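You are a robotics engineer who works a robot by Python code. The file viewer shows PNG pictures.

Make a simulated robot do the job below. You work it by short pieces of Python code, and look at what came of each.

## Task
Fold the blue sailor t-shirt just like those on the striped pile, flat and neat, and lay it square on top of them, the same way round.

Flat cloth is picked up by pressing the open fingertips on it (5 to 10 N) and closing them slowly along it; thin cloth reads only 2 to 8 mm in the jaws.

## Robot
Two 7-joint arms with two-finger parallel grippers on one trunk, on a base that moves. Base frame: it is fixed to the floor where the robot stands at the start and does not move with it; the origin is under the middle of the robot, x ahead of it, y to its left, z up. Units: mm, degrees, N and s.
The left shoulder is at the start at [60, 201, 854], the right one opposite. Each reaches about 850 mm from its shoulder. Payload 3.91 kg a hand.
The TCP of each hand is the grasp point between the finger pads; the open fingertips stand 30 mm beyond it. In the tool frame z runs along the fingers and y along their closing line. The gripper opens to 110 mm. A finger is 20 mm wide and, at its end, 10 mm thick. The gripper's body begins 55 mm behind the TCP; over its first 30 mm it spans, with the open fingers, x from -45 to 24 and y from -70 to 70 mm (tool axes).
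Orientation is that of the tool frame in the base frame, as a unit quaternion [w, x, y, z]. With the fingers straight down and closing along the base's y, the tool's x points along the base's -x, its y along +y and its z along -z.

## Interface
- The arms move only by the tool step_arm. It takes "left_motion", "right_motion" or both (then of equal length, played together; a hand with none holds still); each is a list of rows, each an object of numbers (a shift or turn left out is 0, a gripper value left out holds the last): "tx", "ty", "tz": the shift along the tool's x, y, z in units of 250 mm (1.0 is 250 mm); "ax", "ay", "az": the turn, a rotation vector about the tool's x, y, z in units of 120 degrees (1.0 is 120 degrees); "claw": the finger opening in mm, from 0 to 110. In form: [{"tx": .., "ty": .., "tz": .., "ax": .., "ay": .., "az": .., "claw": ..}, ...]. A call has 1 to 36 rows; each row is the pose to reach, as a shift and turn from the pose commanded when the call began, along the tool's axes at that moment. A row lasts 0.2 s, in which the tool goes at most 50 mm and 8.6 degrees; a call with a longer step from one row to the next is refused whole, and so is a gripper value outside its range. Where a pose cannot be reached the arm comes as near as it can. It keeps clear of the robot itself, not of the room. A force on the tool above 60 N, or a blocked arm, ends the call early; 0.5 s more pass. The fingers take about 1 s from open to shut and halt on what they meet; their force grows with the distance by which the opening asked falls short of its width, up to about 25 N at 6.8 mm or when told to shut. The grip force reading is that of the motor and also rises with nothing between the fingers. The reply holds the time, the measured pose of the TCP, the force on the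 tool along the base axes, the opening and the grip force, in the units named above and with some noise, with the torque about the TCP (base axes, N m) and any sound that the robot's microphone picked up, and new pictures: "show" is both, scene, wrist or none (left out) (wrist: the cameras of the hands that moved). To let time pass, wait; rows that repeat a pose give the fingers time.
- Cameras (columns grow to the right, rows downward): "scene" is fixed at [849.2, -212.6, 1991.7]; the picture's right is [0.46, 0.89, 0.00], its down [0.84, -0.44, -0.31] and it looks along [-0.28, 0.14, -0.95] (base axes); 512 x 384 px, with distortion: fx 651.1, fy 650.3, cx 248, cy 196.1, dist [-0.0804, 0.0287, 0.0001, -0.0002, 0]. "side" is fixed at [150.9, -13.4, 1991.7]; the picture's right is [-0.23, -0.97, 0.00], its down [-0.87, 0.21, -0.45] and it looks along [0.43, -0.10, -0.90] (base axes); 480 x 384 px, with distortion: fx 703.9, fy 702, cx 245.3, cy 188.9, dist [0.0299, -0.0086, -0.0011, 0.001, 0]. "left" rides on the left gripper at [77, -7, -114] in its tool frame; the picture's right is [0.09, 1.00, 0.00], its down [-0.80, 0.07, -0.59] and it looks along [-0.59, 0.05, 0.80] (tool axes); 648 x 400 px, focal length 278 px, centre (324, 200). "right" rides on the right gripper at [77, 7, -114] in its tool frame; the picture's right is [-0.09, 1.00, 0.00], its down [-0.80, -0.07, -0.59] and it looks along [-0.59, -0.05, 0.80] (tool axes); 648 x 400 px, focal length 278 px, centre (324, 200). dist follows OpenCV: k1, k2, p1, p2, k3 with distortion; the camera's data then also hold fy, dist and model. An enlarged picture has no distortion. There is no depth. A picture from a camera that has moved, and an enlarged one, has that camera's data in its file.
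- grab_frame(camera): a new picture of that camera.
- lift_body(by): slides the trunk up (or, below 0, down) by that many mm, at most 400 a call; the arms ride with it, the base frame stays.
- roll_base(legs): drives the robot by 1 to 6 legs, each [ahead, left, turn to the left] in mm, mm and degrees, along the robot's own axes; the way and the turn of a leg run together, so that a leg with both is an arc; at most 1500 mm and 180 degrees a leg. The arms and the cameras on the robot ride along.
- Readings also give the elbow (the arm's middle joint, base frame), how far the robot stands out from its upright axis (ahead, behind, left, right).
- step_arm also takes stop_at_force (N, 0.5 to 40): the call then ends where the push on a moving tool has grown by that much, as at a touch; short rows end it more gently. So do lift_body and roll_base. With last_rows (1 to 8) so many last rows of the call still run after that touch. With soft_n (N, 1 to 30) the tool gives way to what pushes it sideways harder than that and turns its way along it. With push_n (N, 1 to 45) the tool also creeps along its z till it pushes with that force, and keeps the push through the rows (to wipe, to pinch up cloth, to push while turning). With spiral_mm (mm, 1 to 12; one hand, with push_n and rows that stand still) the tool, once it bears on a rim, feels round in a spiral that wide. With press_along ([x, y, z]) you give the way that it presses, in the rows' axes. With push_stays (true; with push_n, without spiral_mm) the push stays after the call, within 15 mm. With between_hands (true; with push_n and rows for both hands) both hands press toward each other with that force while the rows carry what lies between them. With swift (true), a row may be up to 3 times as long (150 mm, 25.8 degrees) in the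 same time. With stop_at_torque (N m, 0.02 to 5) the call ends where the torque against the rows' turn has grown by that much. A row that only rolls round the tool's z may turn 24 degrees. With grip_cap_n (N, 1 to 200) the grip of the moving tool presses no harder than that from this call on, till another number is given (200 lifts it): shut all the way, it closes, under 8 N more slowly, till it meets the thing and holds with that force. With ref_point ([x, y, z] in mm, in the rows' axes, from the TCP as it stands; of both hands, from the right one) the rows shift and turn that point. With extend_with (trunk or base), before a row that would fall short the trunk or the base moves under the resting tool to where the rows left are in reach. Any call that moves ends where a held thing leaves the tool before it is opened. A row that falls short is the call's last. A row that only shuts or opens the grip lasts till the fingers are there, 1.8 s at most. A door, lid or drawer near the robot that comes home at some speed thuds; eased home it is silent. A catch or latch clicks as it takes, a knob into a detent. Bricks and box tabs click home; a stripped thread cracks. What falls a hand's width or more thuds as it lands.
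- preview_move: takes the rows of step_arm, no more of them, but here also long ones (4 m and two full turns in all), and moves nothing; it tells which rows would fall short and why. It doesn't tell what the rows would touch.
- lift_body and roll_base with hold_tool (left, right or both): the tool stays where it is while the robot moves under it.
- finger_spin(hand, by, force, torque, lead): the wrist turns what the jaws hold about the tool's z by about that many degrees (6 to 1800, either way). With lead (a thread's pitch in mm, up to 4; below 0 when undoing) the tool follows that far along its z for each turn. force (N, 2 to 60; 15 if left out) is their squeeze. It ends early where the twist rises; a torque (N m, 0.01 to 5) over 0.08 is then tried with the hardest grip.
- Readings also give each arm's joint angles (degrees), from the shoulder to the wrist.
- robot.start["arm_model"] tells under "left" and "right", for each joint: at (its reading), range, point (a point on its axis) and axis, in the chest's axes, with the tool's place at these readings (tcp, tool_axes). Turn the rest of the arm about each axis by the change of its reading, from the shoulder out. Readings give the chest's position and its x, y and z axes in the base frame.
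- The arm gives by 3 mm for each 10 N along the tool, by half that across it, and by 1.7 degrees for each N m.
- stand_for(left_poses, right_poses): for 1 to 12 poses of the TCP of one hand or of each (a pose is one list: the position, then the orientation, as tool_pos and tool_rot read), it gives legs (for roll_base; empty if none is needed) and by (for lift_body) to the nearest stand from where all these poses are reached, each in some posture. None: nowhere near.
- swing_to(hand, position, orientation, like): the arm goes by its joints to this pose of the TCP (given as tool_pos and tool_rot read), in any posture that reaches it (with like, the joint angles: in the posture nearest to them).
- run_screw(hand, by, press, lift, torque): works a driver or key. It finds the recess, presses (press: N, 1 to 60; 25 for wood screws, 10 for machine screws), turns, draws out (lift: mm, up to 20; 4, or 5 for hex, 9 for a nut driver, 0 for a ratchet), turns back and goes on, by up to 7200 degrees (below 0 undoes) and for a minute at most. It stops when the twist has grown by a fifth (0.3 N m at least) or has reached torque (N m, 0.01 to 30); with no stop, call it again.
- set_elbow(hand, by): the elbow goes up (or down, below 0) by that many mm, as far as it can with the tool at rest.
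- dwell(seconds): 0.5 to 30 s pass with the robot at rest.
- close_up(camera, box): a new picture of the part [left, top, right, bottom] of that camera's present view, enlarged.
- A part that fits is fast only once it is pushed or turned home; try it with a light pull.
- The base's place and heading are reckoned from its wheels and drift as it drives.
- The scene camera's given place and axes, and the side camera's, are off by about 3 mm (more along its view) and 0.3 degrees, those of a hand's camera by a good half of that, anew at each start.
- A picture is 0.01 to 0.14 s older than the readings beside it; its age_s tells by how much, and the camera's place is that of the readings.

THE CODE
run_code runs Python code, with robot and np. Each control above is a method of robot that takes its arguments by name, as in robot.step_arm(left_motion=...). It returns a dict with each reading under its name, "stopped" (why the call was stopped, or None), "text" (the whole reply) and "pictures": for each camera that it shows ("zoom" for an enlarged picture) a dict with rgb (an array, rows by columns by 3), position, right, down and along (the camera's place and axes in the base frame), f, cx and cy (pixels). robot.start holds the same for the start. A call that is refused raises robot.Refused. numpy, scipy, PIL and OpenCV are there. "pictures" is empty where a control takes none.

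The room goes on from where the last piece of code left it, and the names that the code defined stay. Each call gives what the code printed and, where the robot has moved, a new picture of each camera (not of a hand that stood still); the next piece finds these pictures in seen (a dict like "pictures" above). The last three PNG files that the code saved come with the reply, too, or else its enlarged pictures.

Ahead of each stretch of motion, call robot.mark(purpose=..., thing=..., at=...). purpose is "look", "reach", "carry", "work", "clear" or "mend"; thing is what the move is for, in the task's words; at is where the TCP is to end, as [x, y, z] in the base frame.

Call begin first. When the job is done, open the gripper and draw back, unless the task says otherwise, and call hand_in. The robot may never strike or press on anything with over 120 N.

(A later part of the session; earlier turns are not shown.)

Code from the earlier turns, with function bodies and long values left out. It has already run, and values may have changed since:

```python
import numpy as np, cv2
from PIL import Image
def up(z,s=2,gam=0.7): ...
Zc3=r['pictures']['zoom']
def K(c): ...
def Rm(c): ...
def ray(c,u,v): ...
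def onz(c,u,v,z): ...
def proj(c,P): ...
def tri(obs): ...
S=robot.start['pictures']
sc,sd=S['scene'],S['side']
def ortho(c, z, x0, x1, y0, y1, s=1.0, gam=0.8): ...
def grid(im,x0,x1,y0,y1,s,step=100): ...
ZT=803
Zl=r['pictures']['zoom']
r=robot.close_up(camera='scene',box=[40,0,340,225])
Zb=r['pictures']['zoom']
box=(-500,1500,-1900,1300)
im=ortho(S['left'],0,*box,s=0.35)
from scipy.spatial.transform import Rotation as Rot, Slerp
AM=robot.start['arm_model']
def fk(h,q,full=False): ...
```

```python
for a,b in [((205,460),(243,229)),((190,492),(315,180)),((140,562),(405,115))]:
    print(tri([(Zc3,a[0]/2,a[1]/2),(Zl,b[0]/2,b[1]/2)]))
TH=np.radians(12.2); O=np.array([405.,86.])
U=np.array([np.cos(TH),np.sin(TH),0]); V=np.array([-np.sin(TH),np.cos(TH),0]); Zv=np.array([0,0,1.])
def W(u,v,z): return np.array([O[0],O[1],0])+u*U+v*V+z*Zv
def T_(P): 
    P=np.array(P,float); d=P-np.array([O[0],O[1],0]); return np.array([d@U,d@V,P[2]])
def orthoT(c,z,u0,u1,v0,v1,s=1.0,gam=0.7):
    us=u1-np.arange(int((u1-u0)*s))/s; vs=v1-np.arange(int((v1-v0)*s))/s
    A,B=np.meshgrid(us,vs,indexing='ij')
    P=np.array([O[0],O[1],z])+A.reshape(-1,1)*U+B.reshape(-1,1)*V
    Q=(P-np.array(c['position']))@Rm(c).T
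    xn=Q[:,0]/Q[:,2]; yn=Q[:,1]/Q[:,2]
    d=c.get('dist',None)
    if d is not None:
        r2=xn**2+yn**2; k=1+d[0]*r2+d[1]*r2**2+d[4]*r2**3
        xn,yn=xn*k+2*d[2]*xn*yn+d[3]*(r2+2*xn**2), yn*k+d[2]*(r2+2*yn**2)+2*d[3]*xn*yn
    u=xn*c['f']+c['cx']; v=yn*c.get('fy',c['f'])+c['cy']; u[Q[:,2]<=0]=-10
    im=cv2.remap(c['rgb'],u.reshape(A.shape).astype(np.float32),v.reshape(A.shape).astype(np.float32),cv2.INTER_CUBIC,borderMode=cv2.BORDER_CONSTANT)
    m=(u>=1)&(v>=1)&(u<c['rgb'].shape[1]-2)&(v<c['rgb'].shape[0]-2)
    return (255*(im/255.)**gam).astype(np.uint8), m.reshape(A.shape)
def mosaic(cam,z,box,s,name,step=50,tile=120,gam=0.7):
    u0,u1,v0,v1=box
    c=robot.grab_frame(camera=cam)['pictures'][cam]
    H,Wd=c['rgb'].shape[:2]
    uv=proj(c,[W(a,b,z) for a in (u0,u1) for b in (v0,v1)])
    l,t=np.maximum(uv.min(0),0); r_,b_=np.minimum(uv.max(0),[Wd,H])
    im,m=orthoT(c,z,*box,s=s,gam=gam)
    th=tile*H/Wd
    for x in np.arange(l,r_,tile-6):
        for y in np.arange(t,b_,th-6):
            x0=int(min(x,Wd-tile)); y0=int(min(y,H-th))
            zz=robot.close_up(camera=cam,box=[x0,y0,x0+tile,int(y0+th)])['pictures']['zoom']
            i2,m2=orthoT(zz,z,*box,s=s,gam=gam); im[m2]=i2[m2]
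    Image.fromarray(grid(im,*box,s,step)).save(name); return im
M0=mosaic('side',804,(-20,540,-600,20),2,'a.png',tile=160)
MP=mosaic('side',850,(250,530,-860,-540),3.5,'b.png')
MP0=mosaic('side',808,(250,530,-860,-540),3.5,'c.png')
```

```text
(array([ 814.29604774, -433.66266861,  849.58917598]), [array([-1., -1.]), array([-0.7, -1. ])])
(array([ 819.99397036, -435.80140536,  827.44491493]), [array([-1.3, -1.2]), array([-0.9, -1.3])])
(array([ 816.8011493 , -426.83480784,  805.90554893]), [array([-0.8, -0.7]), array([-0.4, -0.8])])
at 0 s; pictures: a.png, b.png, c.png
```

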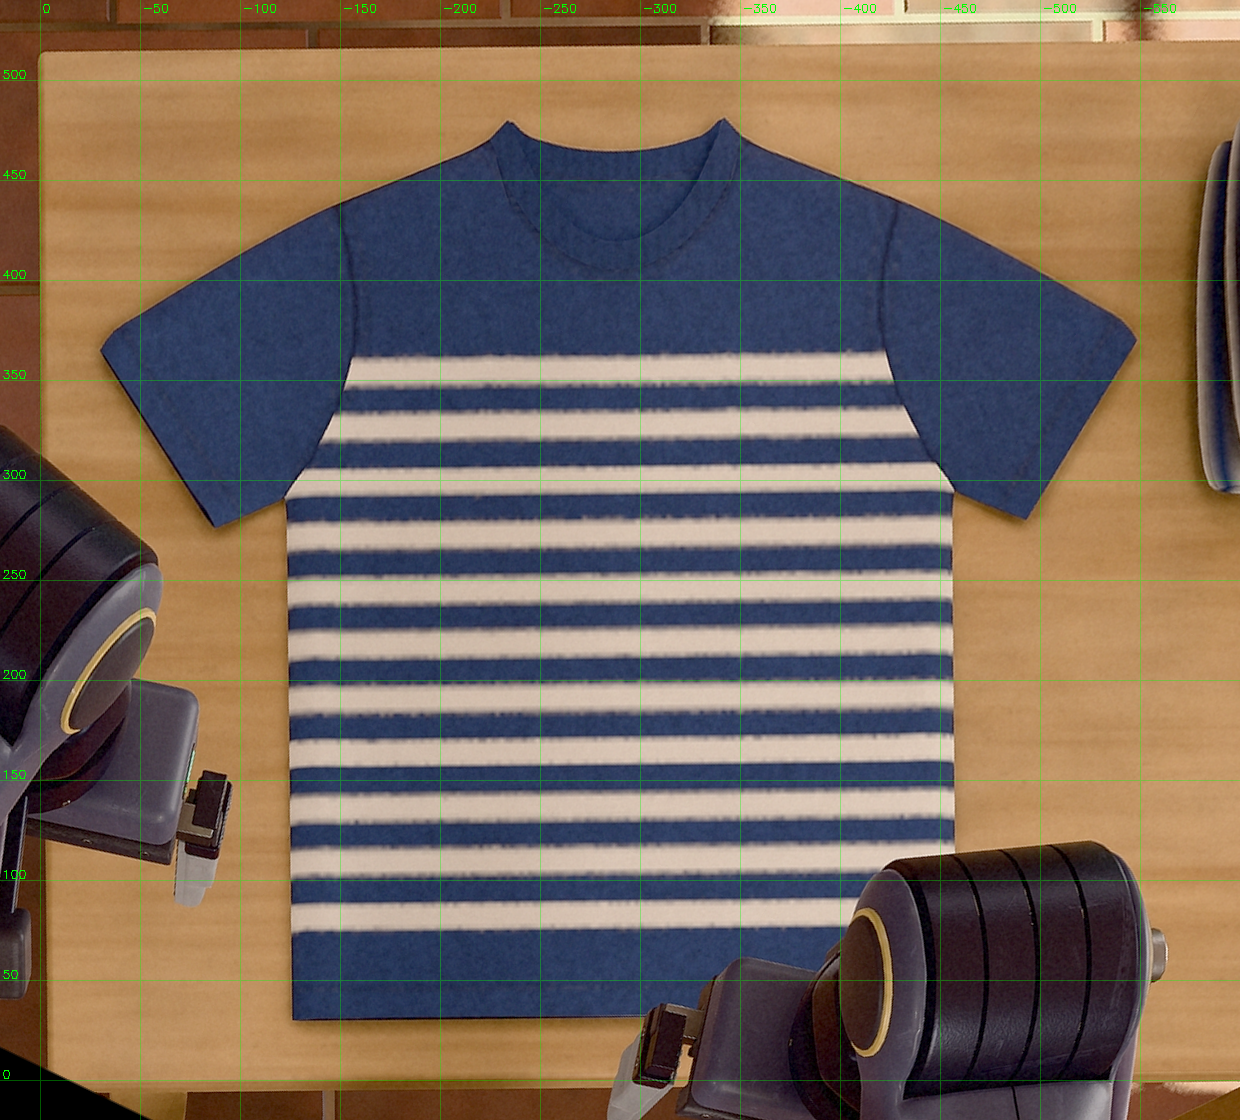

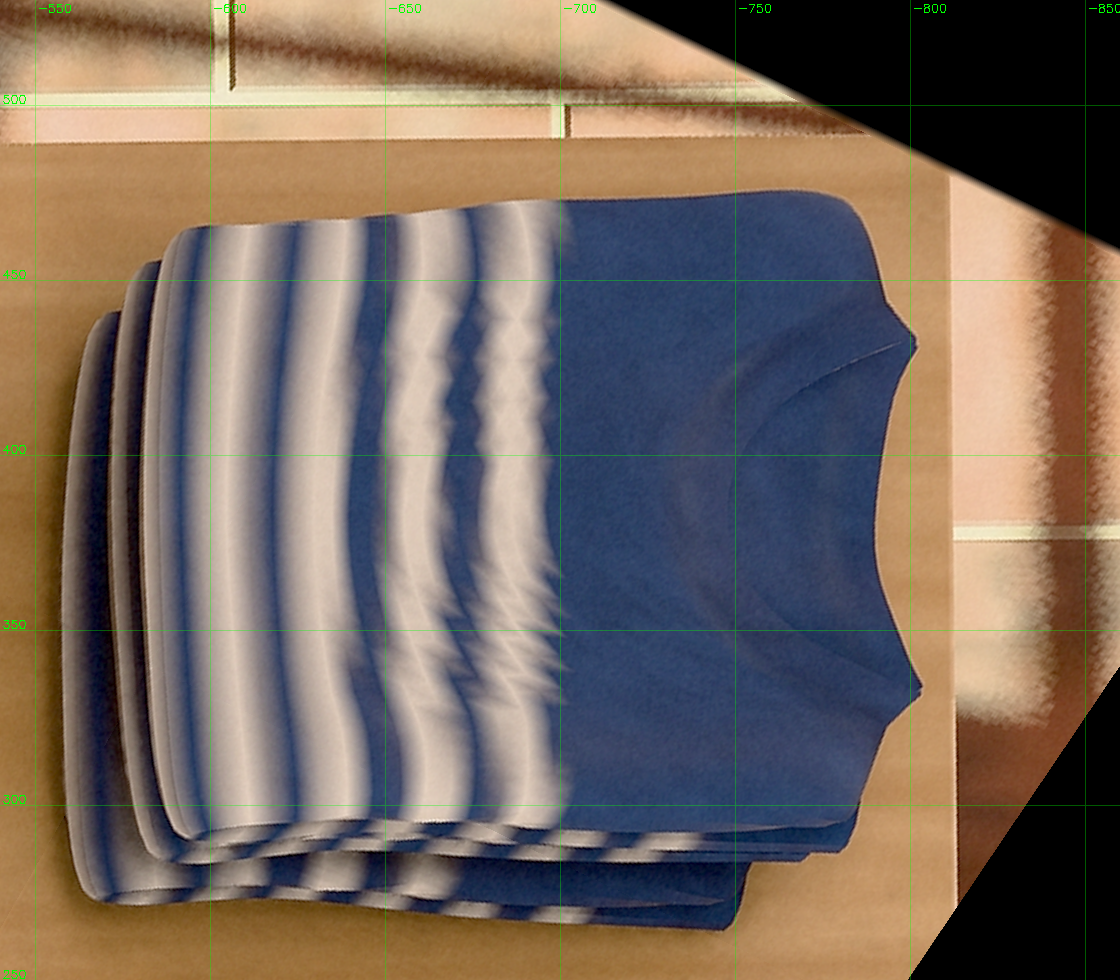

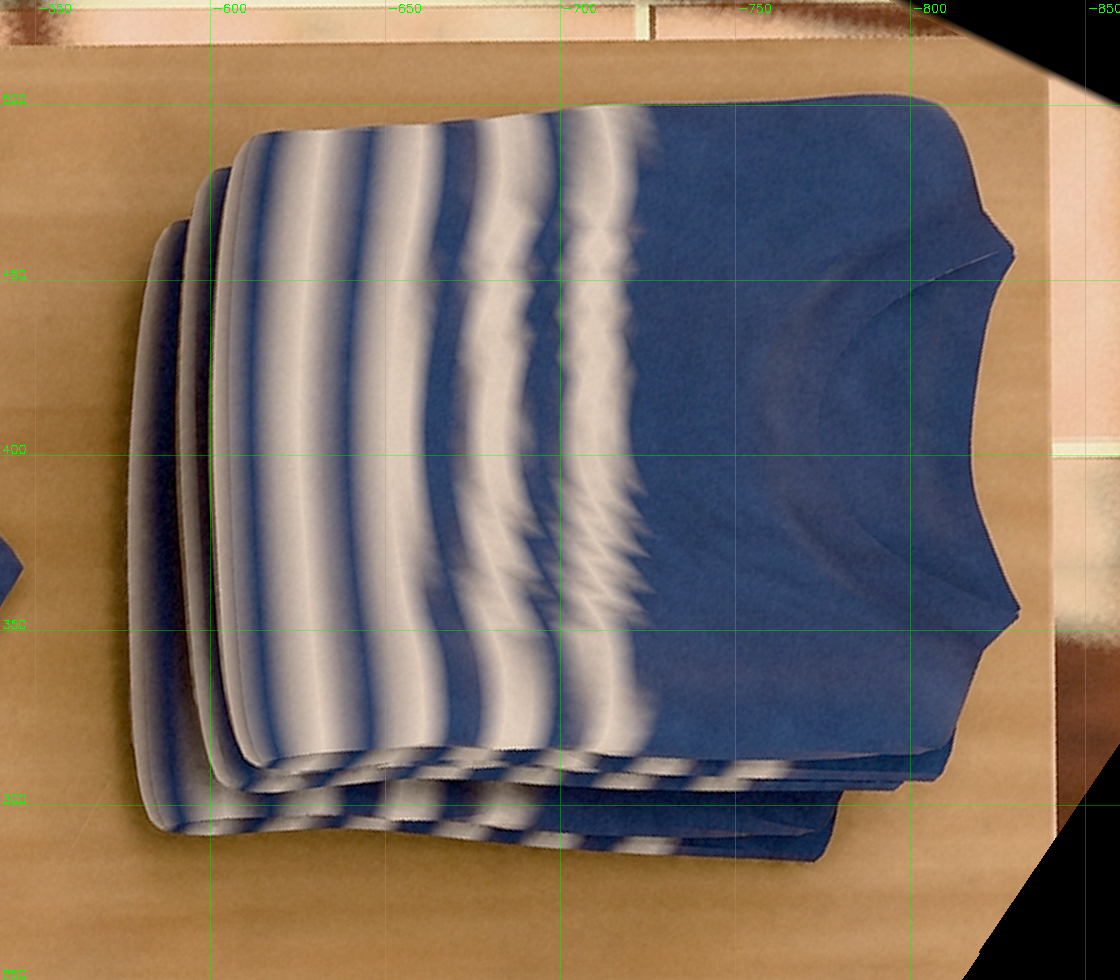

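```python
ZT=803.
def ori(yaw=0,lean_u=0,lean_v=0):
    """table-frame tool orientation. yaw 0: closing along v, camera toward the robot. lean_u>0: fingers point toward +u; lean_v>0: toward +v"""
    B=np.array([U,V,Zv]).T
    R0=np.array([[-1,0,0],[0,1,0],[0,0,-1.]]).T
    R=Rot.from_rotvec(np.radians([lean_v,-lean_u,0])).as_matrix()@Rot.from_euler('z',yaw,degrees=True).as_matrix()@R0
    return B@R
def tip(u,v,h,R): return W(u,v,ZT+h)-30*R[:,2]
def quat(R):
    q=Rot.from_matrix(R).as_quat(); return [float(q[3]),float(q[0]),float(q[1]),float(q[2])]
def qR(q): return Rot.from_quat([q[1],q[2],q[3],q[0]]).as_matrix()
def chest(st):
    u,v,hd,z=st; return W(u,v,z), Rot.from_euler('z',TH+np.radians(hd)).as_matrix()
def jac(h,q):
    m=AM[h]; R=np.eye(3); t=np.zeros(3); P=[];A=[]
    for i in range(7):
        p=np.array(m['point'][i]); a=np.array(m['axis'][i]); a=a/np.linalg.norm(a)
        P.append(R@p+t); A.append(R@a)
        th=np.radians(q[i]-m['at'][i]); Kx=np.array([[0,-a[2],a[1]],[a[2],0,-a[0]],[-a[1],a[0],0]])
        Ri=np.eye(3)+np.sin(th)*Kx+(1-np.cos(th))*Kx@Kx
        t=R@(p-Ri@p)+t; R=R@Ri
    T=R@np.array(m['tcp'])+t; Rt=R@np.array(m['tool_axes']).T
    P=np.array(P);A=np.array(A)
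    J=np.vstack([np.cross(A,T-P).T,200*A.T])
    return T,Rt,J,P
def ik(h,q,Pt,Rt,it=60):
    rg=np.array(AM[h]['range']); mid=rg.mean(1); hw=(rg[:,1]-rg[:,0])/2; q=np.array(q,float)
    for k in range(it):
        T,R,J,P=jac(h,q)
        e=np.r_[Pt-T,200*Rot.from_matrix(Rt@R.T).as_rotvec()]
        n=np.linalg.norm(e); ee=e*min(1,60/(n+1e-9))
        Ji=J.T@np.linalg.inv(J@J.T+100*np.eye(6))
        g=-((q-mid)/hw)**3*0.08
        q=np.clip(q+np.degrees(Ji@ee+(np.eye(7)-Ji@J)@g),rg[:,0],rg[:,1])
        if n<0.5 and k>15: break
    return q,n,P
def segd(a,b,c,d):
    s=np.linspace(0,1,12)[:,None]; return np.linalg.norm((a+(b-a)*s)[:,None]-(c+(d-c)*s)[None],axis=2).min()
def caps(P,T,R):
    return [(P[1],P[3],52),(P[3],P[5],48),(P[5],T-100*R[:,2],45),(T+R@[-10,-55,-80],T+R@[-10,55,-80],35),(T+R@[77,0,-114],T+R@[50,0,-114],22)]
def simul(st,seq):
    c,Rc=chest(st); q={h:np.array(AM[h]['at']) for h in AM}
    for name,L,Rr in seq:
        out=name.ljust(10); cp={}
        for h,(u,v,hh,R) in (('left',L),('right',Rr)):
            Pt=Rc.T@(tip(u,v,hh,R)-c); Rt=Rc.T@R
            q[h],n,P=ik(h,q[h],Pt,Rt); cp[h]=caps(P,Pt,Rt)
            out+=f' | {h[0]} e{n:.0f} d{np.linalg.norm(P[5]-P[1]):.0f} ez{P[3][2]+st[3]:.0f} '+str(np.round(q[h]).astype(int).tolist())
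        cl=min(segd(a,b,c2,d)-r1-r2 for a,b,r1 in cp['left'] for c2,d,r2 in cp['right'])
        print(out,'clear',round(cl))
F=120
seq=[('pinch',(438,-379,0,ori()),(48,-381,0,ori())),
('lift',(420,-340,180,ori(20)),(70,-467,180,ori(20))),
('turn',(440,-230,340,ori(55,15)),(215,-550,340,ori(55,15))),
('top',(460,-145,340,ori(90,30)),(460,-535,340,ori(90,30))),
('mid',(300,-145,170,ori(90,30)),(300,-535,170,ori(90,30))),
('laid',(F+20,-145,8,ori(90,25)),(F+20,-535,8,ori(90,25))),
('flap',(F+310,-235,0,ori(90)),(F+245,-535,0,ori(90))),
('flapend',(F+60,-235,10,ori(90,30)),(F+125,-535,10,ori(90,30))),
('hem',(F+160,-540,0,ori(0)),(F+20,-540,0,ori(0,20))),
('hemtop',(F+160,-340,190,ori(0,0,-15)),(F+20,-340,190,ori(0,20,-15))),
('hemend',(F+160,-150,10,ori(0,0,-25)),(F+20,-150,10,ori(0,20,-25))),
]
for st in [(-235,-400,0,1100),(-240,-380,-10,1100)]:
    print(st); simul(st,seq)
seq2=[('ptop',(450,-590,270,ori()),(310,-590,270,ori(0,20))),('pend',(450,-775,70,ori(0,0,10)),(310,-775,70,ori(0,20,10)))]
for st in [(-250,-660,-30,1100),(-245,-640,-20,1100)]:
    print(st); simul(st,seq2)
```

```text
(-235, -400, 0, 1100)
pinch      | l e0 d643 ez1114 [-14, 93, -5, 17, -15, 76, 19] | r e0 d320 ez1331 [-40, 58, -1, 121, -48, 20, 88] clear 40
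lift       | l e0 d624 ez1249 [-18, 69, -8, 33, -12, 84, 37] | r e0 d304 ez1408 [-15, 21, 22, 124, -30, 53, 39] clear 124
turn       | l e0 d618 ez1330 [-17, 50, -16, 36, -9, 82, 61] | r e0 d429 ez1413 [-3, 11, 23, 97, -31, 69, -22] clear 238
top        | l e0 d577 ez1364 [-15, 40, -23, 55, -4, 57, 86] | r e0 d578 ez1336 [-5, 44, 22, 55, -47, 65, -63] clear 246
mid        | l e0 d371 ez1402 [-21, 27, -32, 111, -7, 14, 87] | r e0 d373 ez1382 [-8, 31, 7, 110, -69, 30, -23] clear 246
laid       | l e0 d236 ez1335 [-3, 43, -24, 138, -7, -28, 82] | r e0 d239 ez1305 [-2, 51, 8, 137, -138, 41, 51] clear 246
flap       | l e0 d610 ez1178 [-10, 80, -27, 40, 7, 63, 91] | r e0 d549 ez1181 [-33, 87, -68, 65, -122, -63, 69] clear 104
flapend    | l e0 d256 ez1328 [-22, 53, -22, 134, 11, -32, 86] | r e0 d322 ez1260 [-54, 77, -57, 121, -45, -31, -10] clear 53
hem        | l e0 d573 ez1218 [-38, 81, -9, 56, -9, 55, 41] | r e0 d255 ez1330 [-41, 59, -36, 134, -13, -20, 33] clear 32
hemtop     | l e0 d479 ez1366 [-16, 39, -3, 85, -4, 57, 16] | r e0 d412 ez1381 [-86, 54, -45, 101, -4, 50, 50] clear 41
hemend     | l e0 d485 ez1259 [22, 53, 3, 83, 3, 46, -22] | r e0 d604 ez1161 [-75, 99, -31, 43, -3, 74, 68] clear -11
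(-240, -380, -10, 1100)
pinch      | l e0 d617 ez1166 [-8, 81, -8, 36, -13, 66, 22] | r e0 d342 ez1323 [-41, 60, 3, 117, -47, 24, 79] clear 69
lift       | l e0 d598 ez1285 [-13, 59, -12, 46, -10, 78, 39] | r e0 d333 ez1399 [-18, 27, 23, 119, -32, 55, 33] clear 137
turn       | l e0 d593 ez1360 [-14, 41, -22, 49, -8, 77, 62] | r e0 d460 ez1402 [-7, 21, 27, 90, -34, 71, -24] clear 244
top        | l e0 d550 ez1384 [-13, 32, -30, 64, -2, 53, 87] | r e0 d614 ez1301 [-14, 56, 26, 39, -49, 70, -70] clear 246
mid        | l e0 d342 ez1411 [-21, 21, -40, 117, -8, 11, 89] | r e0 d410 ez1364 [-11, 38, 12, 102, -65, 32, -31] clear 246
laid       | l e0 d208 ez1331 [5, 42, -27, 143, -9, -34, 85] | r e0 d274 ez1303 [-6, 53, 9, 130, -133, 36, 39] clear 246
flap       | l e0 d582 ez1211 [-4, 71, -27, 53, 7, 56, 91] | r e0 d588 ez1134 [4, 83, 41, 51, -66, 72, -61] clear 159
flapend    | l e0 d230 ez1326 [-17, 51, -24, 139, 12, -37, 90] | r e0 d359 ez1257 [5, 59, 21, 113, -123, 38, 17] clear 163
hem        | l e0 d555 ez1235 [-32, 76, -12, 63, -7, 51, 43] | r e0 d291 ez1210 [21, 63, 38, 127, -118, 54, 99] clear 42
hemtop     | l e0 d452 ez1380 [-11, 33, -6, 92, -3, 54, 17] | r e0 d428 ez1328 [-30, 55, 42, 98, -68, 81, 90] clear 41
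hemend     | l e0 d456 ez1277 [30, 46, 1, 91, 8, 41, -26] | r e0 d610 ez1147 [-62, 100, 23, 40, -61, 85, 82] clear 31
(-250, -660, -30, 1100)
ptop       | l e0 d591 ez1334 [6, 40, -17, 49, -8, 85, 11] | r e0 d626 ez1273 [-54, 75, 20, 31, -40, 78, 36] clear -40
pend       | l e0 d625 ez1191 [-4, 75, -19, 32, -11, 79, 31] | r e0 d532 ez1250 [-23, 71, 18, 70, -41, 37, 29] clear 31
(-245, -640, -20, 1100)
ptop       | l e0 d619 ez1300 [-3, 52, -12, 36, -11, 91, 15] | r e0 d585 ez1319 [-44, 62, 17, 52, -40, 70, 43] clear -35
pend       | l e83 d650 ez1077 [-10, 98, -15, 2, -14, 99, 29] | r e0 d490 ez1278 [-13, 61, 14, 82, -43, 31, 32] clear -5
at 0 s; pictures: none, as the robot has not moved
```

```python
from scipy.interpolate import PchipInterpolator, CubicSpline
last=robot.start
def brief(r):
    global last; last=r
    print('t',r['time'],'stopped',r['stopped'])
    for h in ('left','right'):
        R=qR(r[h+'_tool_rot']); P=np.array(r[h+'_tool_pos'])
        print(' ',h,'tipT',np.round(T_(P+30*R[:,2])-[0,0,ZT],1),'zT',np.round([R[:,2]@U,R[:,2]@V],2),'F',r[h+'_wrist_force'],'w',r[h+'_gripper_width'],'g',r[h+'_grip_force'],'q',np.round(r[h+'_joint angles']).astype(int).tolist(),'elb',np.round(T_(r[h+'_elbow'])))
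    return r
def cur(h): return np.array(last[h+'_tool_pos'],float), qR(last[h+'_tool_rot'])
def leg_to(u,v,hd):
    x,y,h0=last['robot x, y, heading']; P=W(u,v,0); d=P[:2]-[x,y]; turn=np.degrees(TH)+hd-h0
    a=np.radians(h0+turn/2); k=1 if abs(turn)<1e-3 else np.radians(turn/2)/np.sin(np.radians(turn/2))
    return [float(k*(d[0]*np.cos(a)+d[1]*np.sin(a))),float(k*(-d[0]*np.sin(a)+d[1]*np.cos(a))),float(turn)]
robot.mark(purpose='reach',thing='blue sailor t-shirt',at=W(438,-379,ZT+30).round().tolist())
r=brief(robot.lift_body(by=246,hold_tool='both'))
lg=leg_to(-235,-385,-8); print(lg)
r=brief(robot.roll_base(legs=[lg])); print(r['text'])
```

```text
t 4.0 stopped None
  left tipT [ 31.5  -7.5 255.4] zT [-0.  0.] F [0.0, 0.1, 0.1] w 110.0 g 0.0 q [-29, 26, -5, 95, -17, 69, 32] elb [-179.  195. 1407.]
  right tipT [ -82.  -295.7  259.1] zT [-0.  0.] F [-0.1, -0.1, -0.4] w 110.0 g 0.1 q [-2, 9, 8, 108, -23, 69, 19] elb [-372. -329. 1412.]
[244.78163367940894, -352.2495264203878, 4.199999999999999]
t 7.0 stopped None
  left tipT [ 205.7 -359.7  256.9] zT [-0.  0.] F [0.0, -0.3, 0.1] w 110.0 g 0.1 q [-29, 26, -5, 95, -17, 69, 32] elb [ -19. -171. 1407.]
  right tipT [ 113.4 -654.8  259.7] zT [-0.  0.] F [0.1, -0.2, 0.0] w 110.0 g 0.1 q [-2, 9, 8, 108, -22, 69, 19] elb [-174. -708. 1412.]
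time: 7.0
left_tool_pos: [682.2, -222.2, 1089.9]
left_tool_rot: [-0.002, -0.036, 0.999, 0.001]
left_wrist_force: [0.0, -0.3, 0.1]
left_torque: [0.04, 0.0, 0.0]
left_gripper_width: 110.0
left_grip_force: 0.1
left_joint angles: [-28.7, 25.8, -4.6, 94.7, -17.4, 69.1, 32.0]
left_elbow: [423.0, -85.0, 1407.0]
right_tool_pos: [654.3, -530.1, 1092.7]
right_tool_rot: [-0.002, -0.036, 0.999, 0.0]
right_wrist_force: [0.1, -0.2, 0.0]
right_torque: [0.02, 0.01, 0.0]
right_gripper_width: 110.0
right_grip_force: 0.1
right_joint angles: [-2.0, 8.7, 7.8, 107.7, -22.5, 68.9, 19.0]
right_elbow: [385.0, -643.0, 1412.0]
trunk travel left (down, up): [-541.0, 49.0]
robot x, y, heading: [248.8, -339.2, 4.0]
stands out: [490.0, 290.0, 300.0, 380.0]
chest position: [253.7, -338.2, 1097.0]
chest axes: [[0.9975, 0.0713, -0.0017], [-0.0713, 0.9975, 0.0005], [0.0018, -0.0004, 1.0]]
at 7 s; pictures: scene, right, left, side
```

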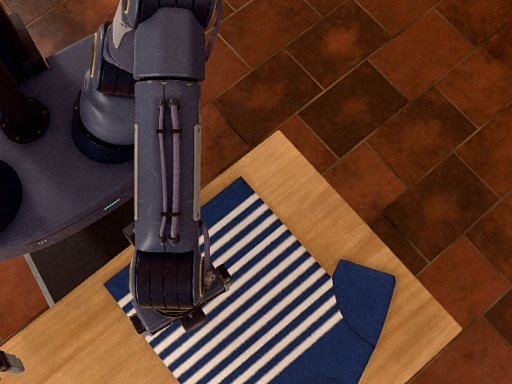

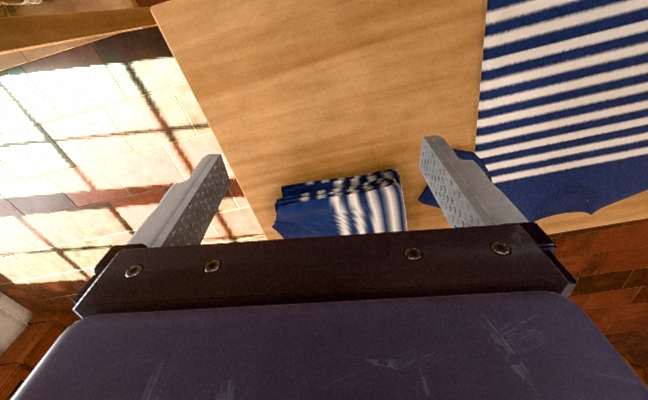

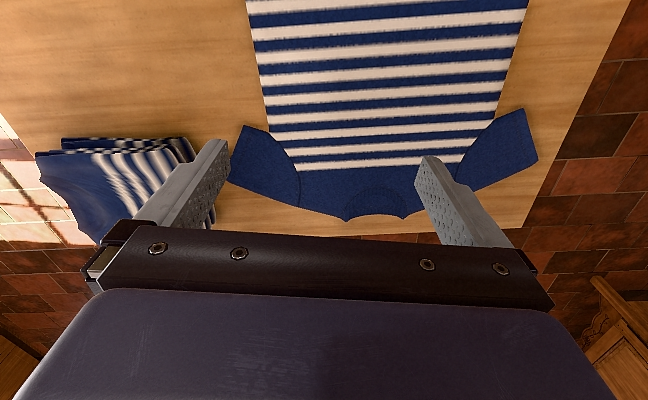

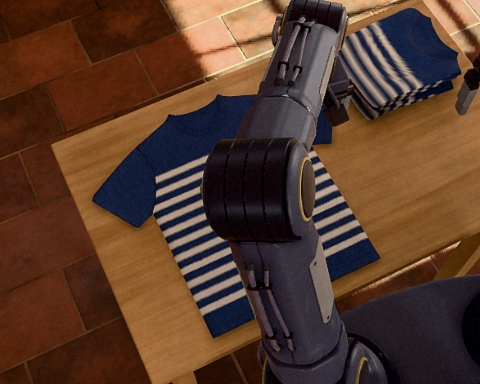

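```python
box=(-20,540,-600,20)
ML=mosaic('left',804,box,2,'a.png',tile=216)
MR=mosaic('right',804,(-20,540,-880,-260),2,'b.png',tile=216)
```

```text
at 7 s; pictures: a.png, b.png
```

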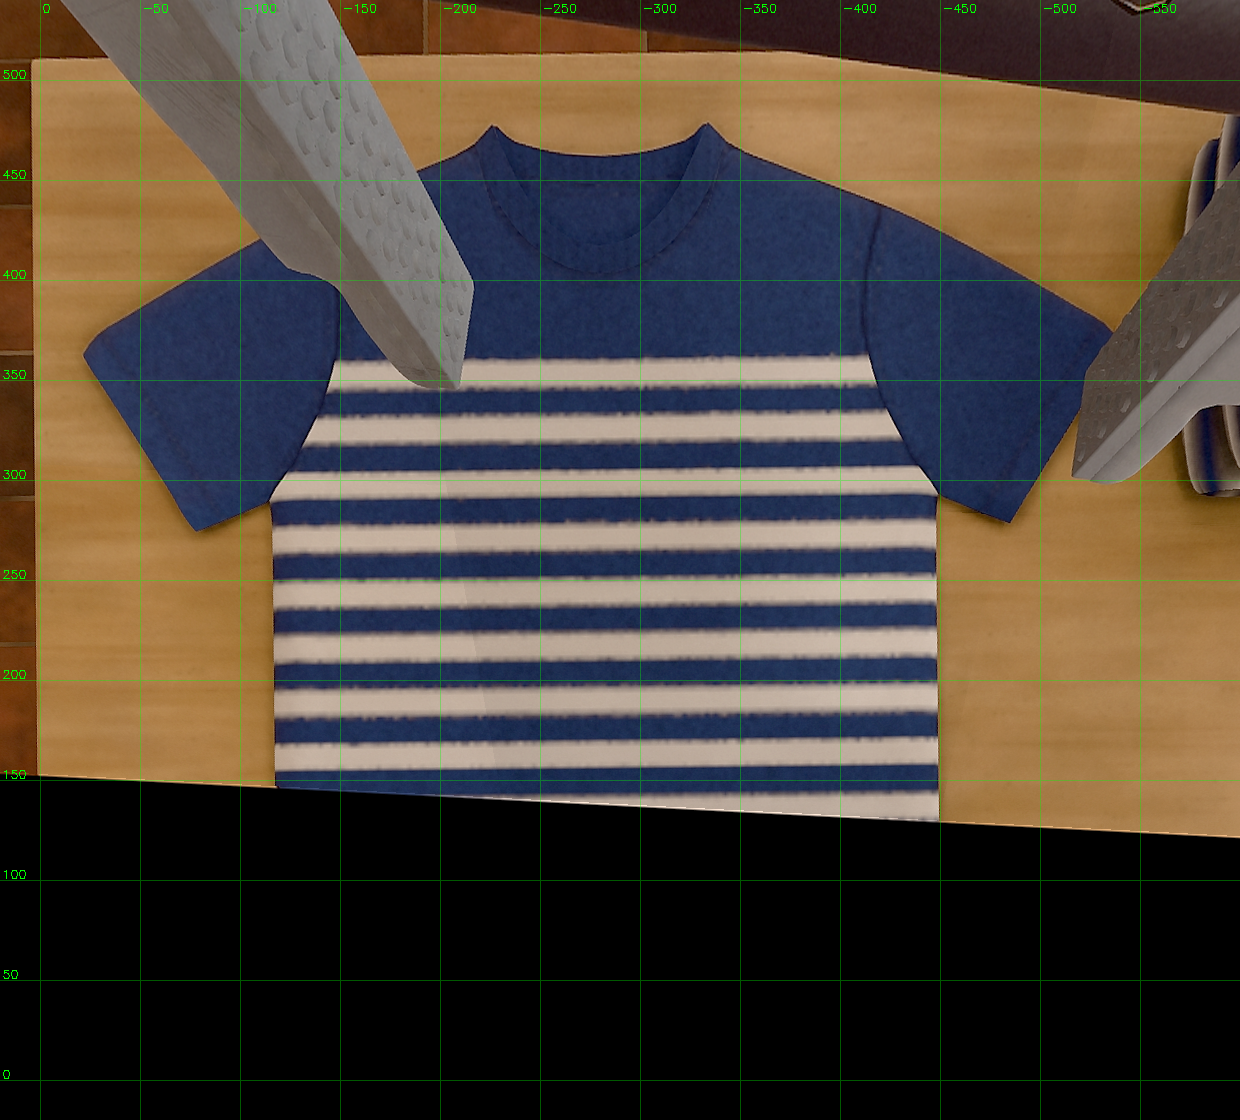

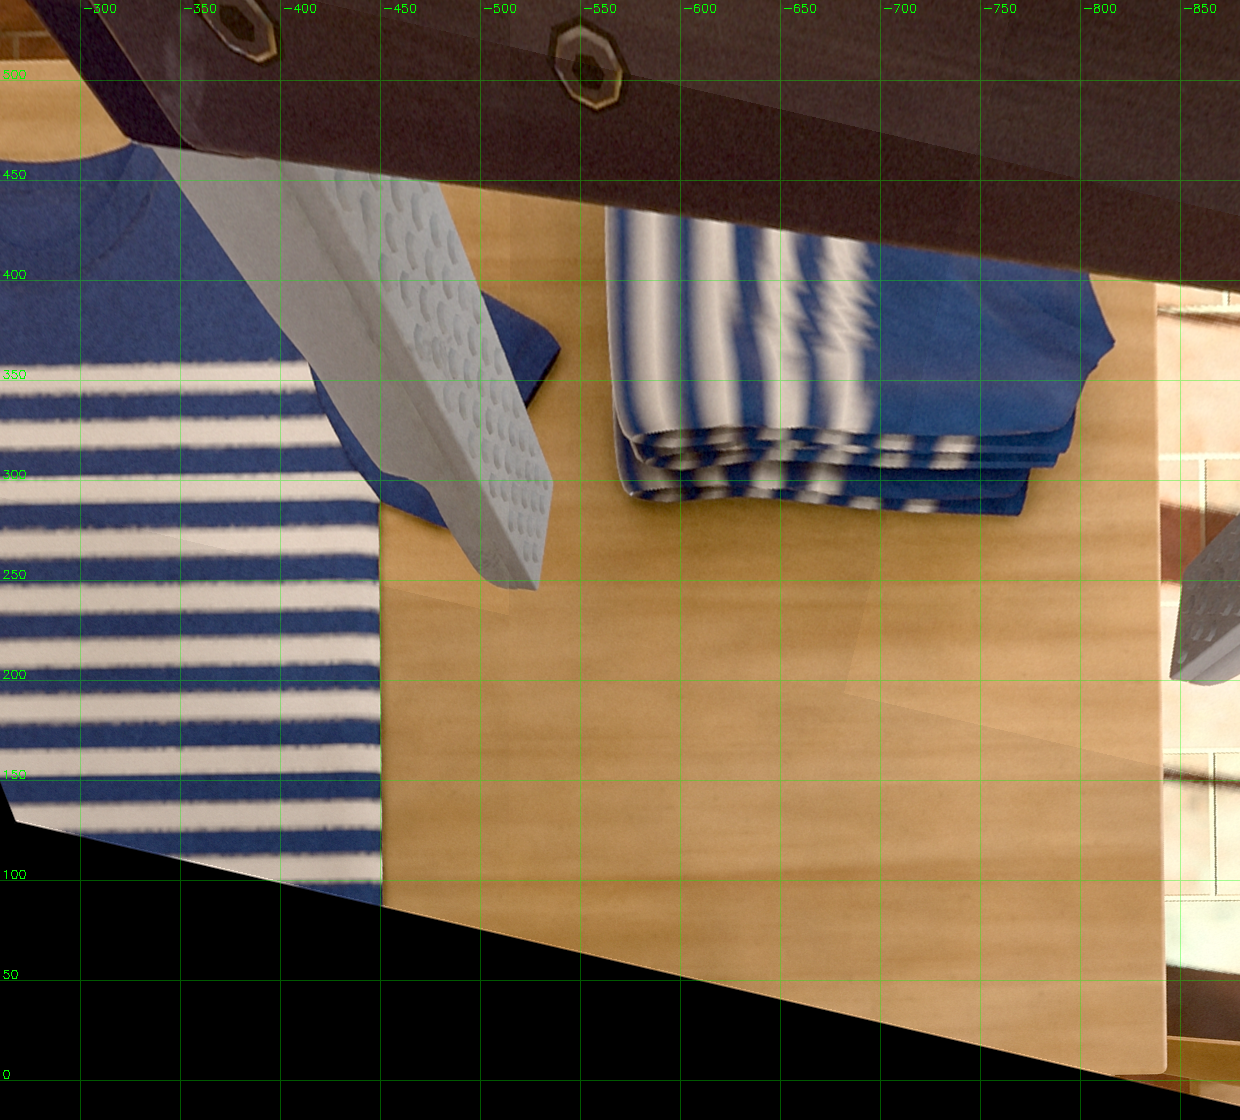

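```python
def path(h,wps,n,ease=True,ts=None):
    """wps: list of (u,v,height,R,claw) fingertip waypoints after the present pose"""
    P0,R0=cur(h)
    tips=[P0+30*R0[:,2]]+[W(w[0],w[1],ZT+w[2]) for w in wps]
    Rs=[R0]+[w[3] for w in wps]
    cl=[CL[h]]+[w[4] for w in wps]
    if ts is None: ts=np.linspace(0,1,len(tips))
    pos=PchipInterpolator(ts,np.array(tips))
    rv=np.array([Rot.from_matrix(R@Rs[len(Rs)//2].T).as_rotvec() for R in Rs]); rot=PchipInterpolator(ts,rv)
    s=np.arange(1,n+1)/n
    if ease:
        a=0.2; s=np.where(s<a,s**2/(2*a),np.where(s>1-a,(1-a)-(1-s)**2/(2*a),s-a/2))/(1-a)
    out=[]
    for t in s:
        R=Rot.from_rotvec(rot(t)).as_matrix()@Rs[len(Rs)//2]
        out.append((pos(t)-30*R[:,2],R,float(np.interp(t,ts,cl))))
    return out
def rows(h,poses):
    P0,R0=cur(h); out=[]; pc=CL[h]
    for i,(P,R,c) in enumerate(poses):
        t=R0.T@(P-P0)/250; a=np.degrees(Rot.from_matrix(R0.T@R).as_rotvec())/120
        d=dict(tx=t[0],ty=t[1],tz=t[2],ax=a[0],ay=a[1],az=a[2])
        if abs(c-pc)>=3 or (i==len(poses)-1 and abs(c-pc)>0.01): d['claw']=c; pc=c
        out.append({k:round(float(x),5) for k,x in d.items()})
    return out
def steps(h,poses):
    P,R=cur(h); m=0;a=0
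    for p,r,c in poses:
        m=max(m,np.linalg.norm(p-P)); a=max(a,np.degrees(Rot.from_matrix(r@R.T).magnitude())); P,R=p,r
    return m,a
CL={'left':110.,'right':110.}
def plan(L=None,R=None,n=None,vmax=42,amax=8,ts=None,ease=True):
    hs={h:w for h,w in (('left',L),('right',R)) if w}
    for k in ([n] if n else range(2,37)):
        ps={h:path(h,w,k,ease,ts) for h,w in hs.items()}
        st=[steps(h,p) for h,p in ps.items()]
        if max(s[0] for s in st)<=vmax and max(s[1] for s in st)<=amax: break
    print('rows',k,'max step',np.round(st,1).tolist())
    return ps
def prev(ps):
    r=robot.preview_move(**{h+'_motion':rows(h,p) for h,p in ps.items()}); print(r['text']); return r
def go(ps,**kw):
    r=robot.step_arm(**{h+'_motion':rows(h,p) for h,p in ps.items()},**kw)
    for h,p in ps.items(): CL[h]=p[-1][2]
    return brief(r)
ps=plan(L=[(415,-369,90,ori(),60),(432,-371,15,ori(),46)],R=[(52,-405,100,ori(),60),(47,-375,15,ori(),46)],ts=[0,0.72,1])
r=prev(ps)
```

```text
rows 15 max step [[37.3, 1.4], [41.7, 1.4]]
every row is in reach
at 7 s; pictures: scene, side
```

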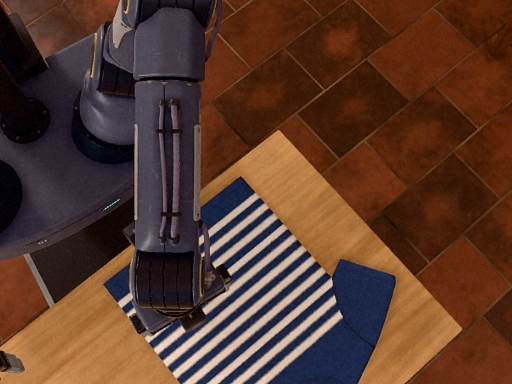

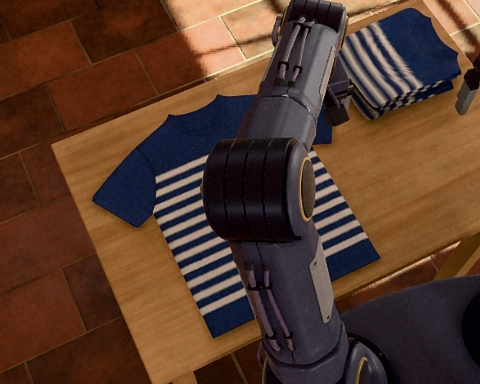

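```python
r=go(ps)
```

```text
t 11.4 stopped None
  left tipT [ 431.4 -371.4   16.1] zT [-0.   -0.01] F [0.0, 0.0, 0.3] w 45.9 g 0.0 q [-10, 77, -7, 41, -14, 65, 22] elb [ 166. -262. 1186.]
  right tipT [  46.5 -374.5   15.1] zT [ 0. -0.] F [0.3, -0.1, -0.1] w 45.3 g 0.0 q [-42, 57, 3, 118, -44, 25, 79] elb [  16. -505. 1336.]
at 11 s; pictures: scene, right, left, side
```

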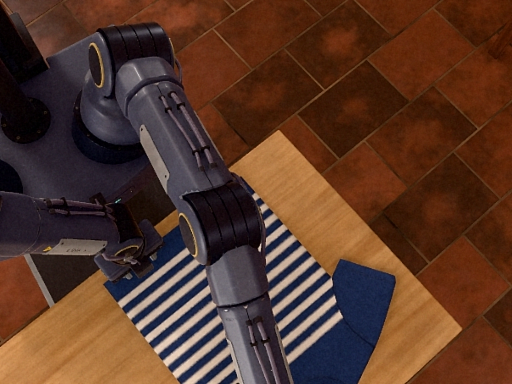

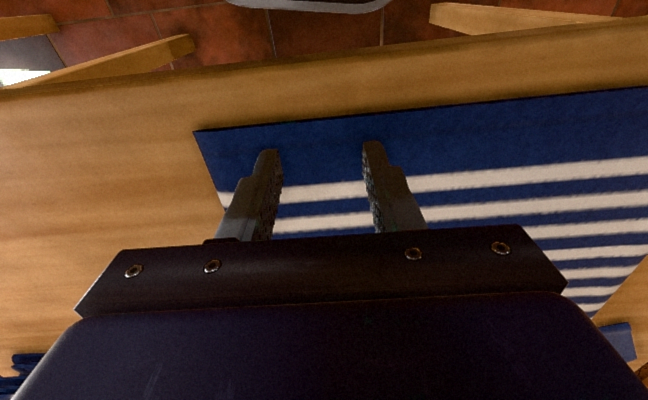

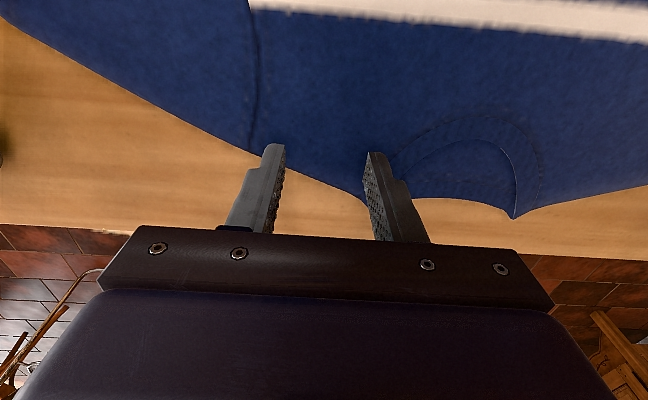

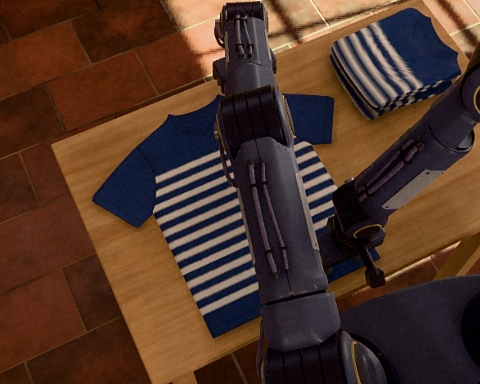

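```python
for z in (800,804):
    print(z,'hem corner',T_(onz(seen['right'],193,131,z)).round(),'hem',T_(onz(seen['right'],640,87,z)).round(),'collar L',T_(onz(seen['left'],514,219,z)).round(),'stripe',T_(onz(seen['left'],400,17,z)).round())
print(T_(tri([(seen['left'],514,219),(S['left'],0,0)][:1]*2)[0]) if 0 else '')
D=385.
def pair(cu,cv,h,yaw,lean,claw=0,D=385.):
    d=np.array([np.cos(np.radians(yaw)),np.sin(np.radians(yaw))])*D/2
    n=np.array([np.sin(np.radians(yaw)),-np.cos(np.radians(yaw))])  # trailing side
    R=ori(yaw,lean*n[0],lean*n[1])
    return (cu+d[0],cv+d[1],h,R,claw),(cu-d[0],cv-d[1],h,R,claw)
wp=[pair(239,-385,110,0,0),pair(245,-400,260,15,5),pair(310,-380,350,52,18),pair(430,-340,360,85,33),pair(455,-335,355,90,35)]
ps=plan(L=[w[0] for w in wp],R=[w[1] for w in wp],ts=[0,.18,.4,.66,.92,1],vmax=34)
r=robot.preview_move(**{h+'_motion':rows(h,p) for h,p in ps.items()}); print(r['text'])
```

```text
800 hem corner [  31. -453.  800.] hem [  28. -196.  800.] collar L [ 481. -222.  800.] stripe [ 361. -341.  800.]
804 hem corner [  29. -451.  804.] hem [  26. -200.  804.] collar L [ 478. -226.  804.] stripe [ 361. -342.  804.]

rows 34 max step [[28.6, 6.2], [33.7, 6.2]]
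every row is in reach
at 11 s; pictures: scene, side
```

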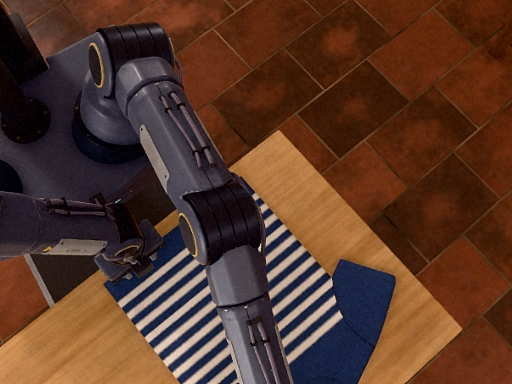

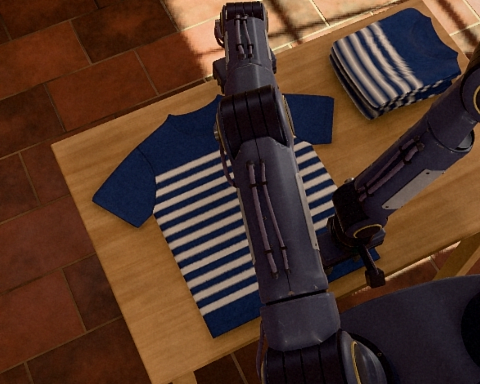

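```python
def pinch(hands,n_still=7,push=7,stepw=5,down=0):
    kw={}
    w0=max(CL[h] for h in hands); k=int(np.ceil(w0/stepw))
    for h in hands:
        rw=[dict(tz=down/250) for _ in range(n_still)]
        rw+=[dict(tz=down/250,claw=float(round(CL[h]*(1-(i+1)/k),1))) for i in range(k)]
        rw+=[dict(tz=down/250,claw=0.)]*2
        kw[h+'_motion']=rw
    r=robot.step_arm(push_n=push,**kw)
    for h in hands: CL[h]=0.
    return brief(r)
r=pinch(['left','right'],n_still=8,down=6); print(r['text'])
```

```text
t 18.0 stopped None
  left tipT [ 431.9 -371.1   -0.6] zT [0.   0.01] F [-0.4, 0.4, 6.8] w 4.0 g 24.9 q [-9, 80, -7, 40, -14, 64, 22] elb [ 169. -266. 1173.]
  right tipT [  47.1 -374.1   -0.5] zT [ 0.01 -0.  ] F [0.6, -0.9, 6.6] w 3.4 g 24.8 q [-43, 60, 1, 118, -44, 23, 80] elb [  20. -492. 1326.]
time: 18.0
left_tool_pos: [905.5, -185.6, 832.4]
left_tool_rot: [0.001, -0.105, 0.994, 0.003]
left_wrist_force: [-0.4, 0.4, 6.8]
left_mean force: [-0.42, 0.25, 6.23]
left_torque: [0.05, 0.1, -0.02]
left_gripper_width: 4.0
left_grip_force: 24.9
left_joint angles: [-9.2, 79.5, -7.3, 39.6, -14.4, 64.4, 22.3]
left_elbow: [626.0, -138.0, 1173.0]
right_tool_pos: [529.9, -269.7, 832.5]
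right_tool_rot: [0.003, -0.105, 0.995, 0.0]
right_wrist_force: [0.6, -0.9, 6.6]
right_mean force: [0.28, -0.6, 5.98]
right_torque: [0.01, -0.02, 0.0]
right_gripper_width: 3.4
right_grip_force: 24.8
right_joint angles: [-43.2, 59.7, 1.2, 117.6, -44.3, 22.7, 79.9]
right_elbow: [529.0, -391.0, 1326.0]
left joints allow a turn about the tool's z of: [200.0, -160.0]
right joints allow a turn about the tool's z of: [190.0, -270.0]
trunk travel left (down, up): [-541.0, 49.0]
robot x, y, heading: [248.9, -339.2, 4.0]
stands out: [710.0, 290.0, 290.0, 300.0]
chest position: [253.7, -337.3, 1097.0]
chest axes: [[0.9975, 0.0713, -0.0018], [-0.0713, 0.9975, -0.0003], [0.0018, 0.0004, 1.0]]
at 18 s; pictures: scene, right, left, side
```

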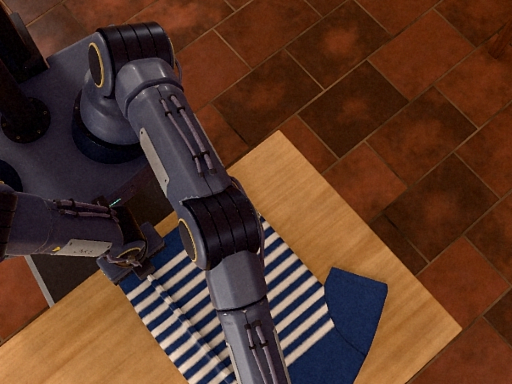

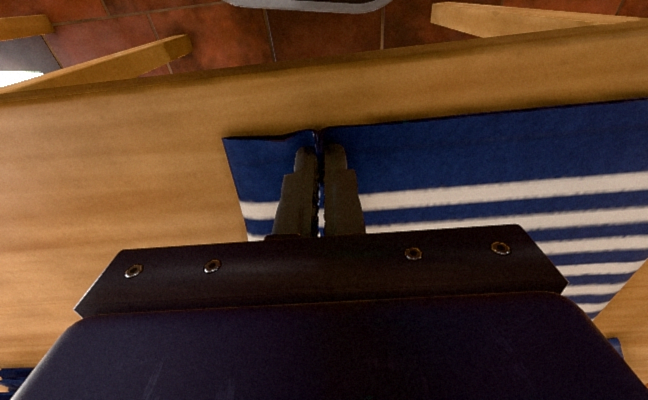

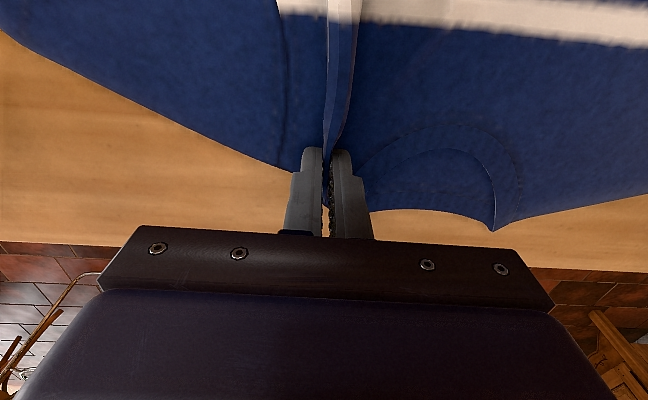

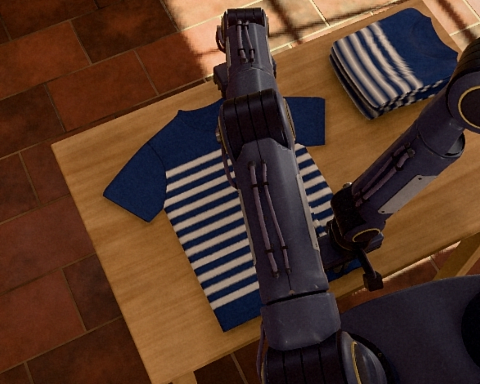

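```python
robot.mark(purpose='work',thing='blue sailor t-shirt',at=W(140,-145,ZT+35).round().tolist())
wp=[pair(239.5,-372,110,0,0),pair(245,-378,250,10,4)]
ps=plan(L=[w[0] for w in wp],R=[w[1] for w in wp],ts=[0,.45,1],vmax=28)
r=go(ps)
```

```text
rows 12 max step [[27.4, 2.7], [27.9, 2.8]]
t 21.0 stopped None
  left tipT [ 434.3 -342.8  246.3] zT [ 0.01 -0.08] F [-0.3, -0.2, 0.0] w 4.0 g 25.0 q [-12, 60, -7, 33, -10, 89, 27] elb [ 130. -232. 1279.]
  right tipT [  56.4 -412.3  247. ] zT [ 0.01 -0.07] F [0.3, -0.3, -0.4] w 3.4 g 25.2 q [-34, 24, 20, 110, -25, 69, 49] elb [ -99. -637. 1413.]
at 21 s; pictures: scene, right, left, side
```

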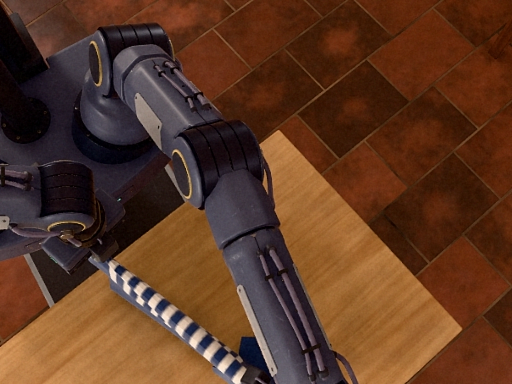

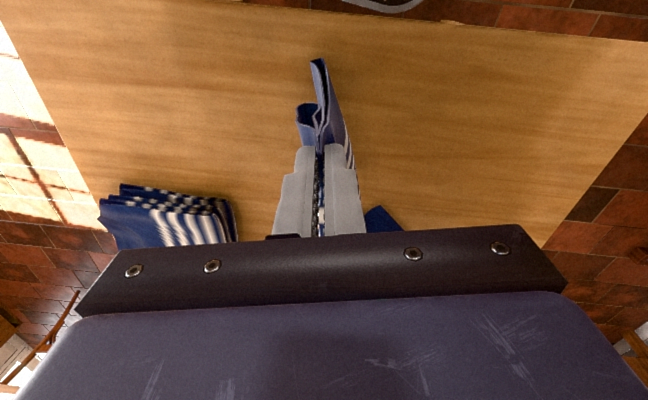

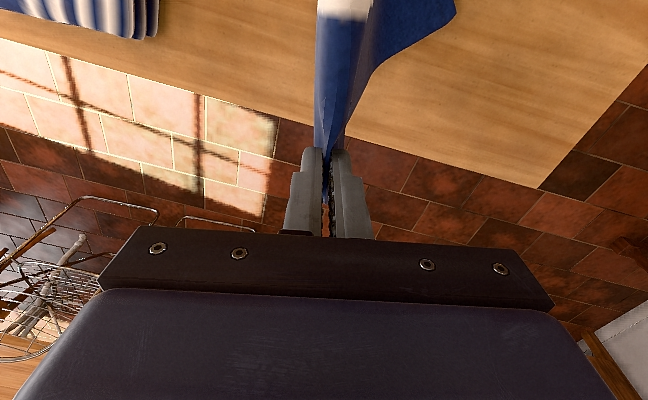

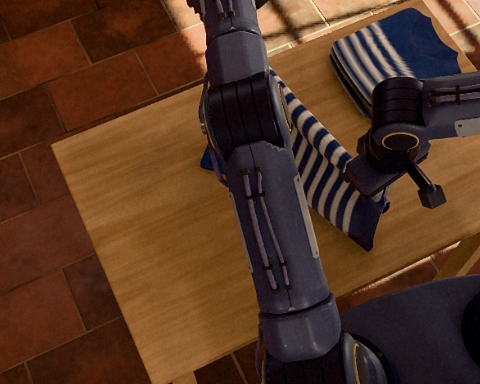

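```python
z=robot.close_up(camera='right',box=[240,45,400,175])['pictures']['zoom']; up(z,2,0.6).save('a.png')
z=robot.close_up(camera='side',box=[250,60,450,260])['pictures']['zoom']; up(z,2,0.6).save('b.png')
wp=[pair(300,-378,355,45,17),pair(425,-345,372,83,33),pair(462,-335,368,90,36)]
ps=plan(L=[w[0] for w in wp],R=[w[1] for w in wp],ts=[0,.42,.86,1],vmax=30)
r=prev(ps)
```

```text
rows 25 max step [[20.4, 5.1], [29.0, 5.1]]
every row is in reach
at 22 s; pictures: scene, side, a.png, b.png
```

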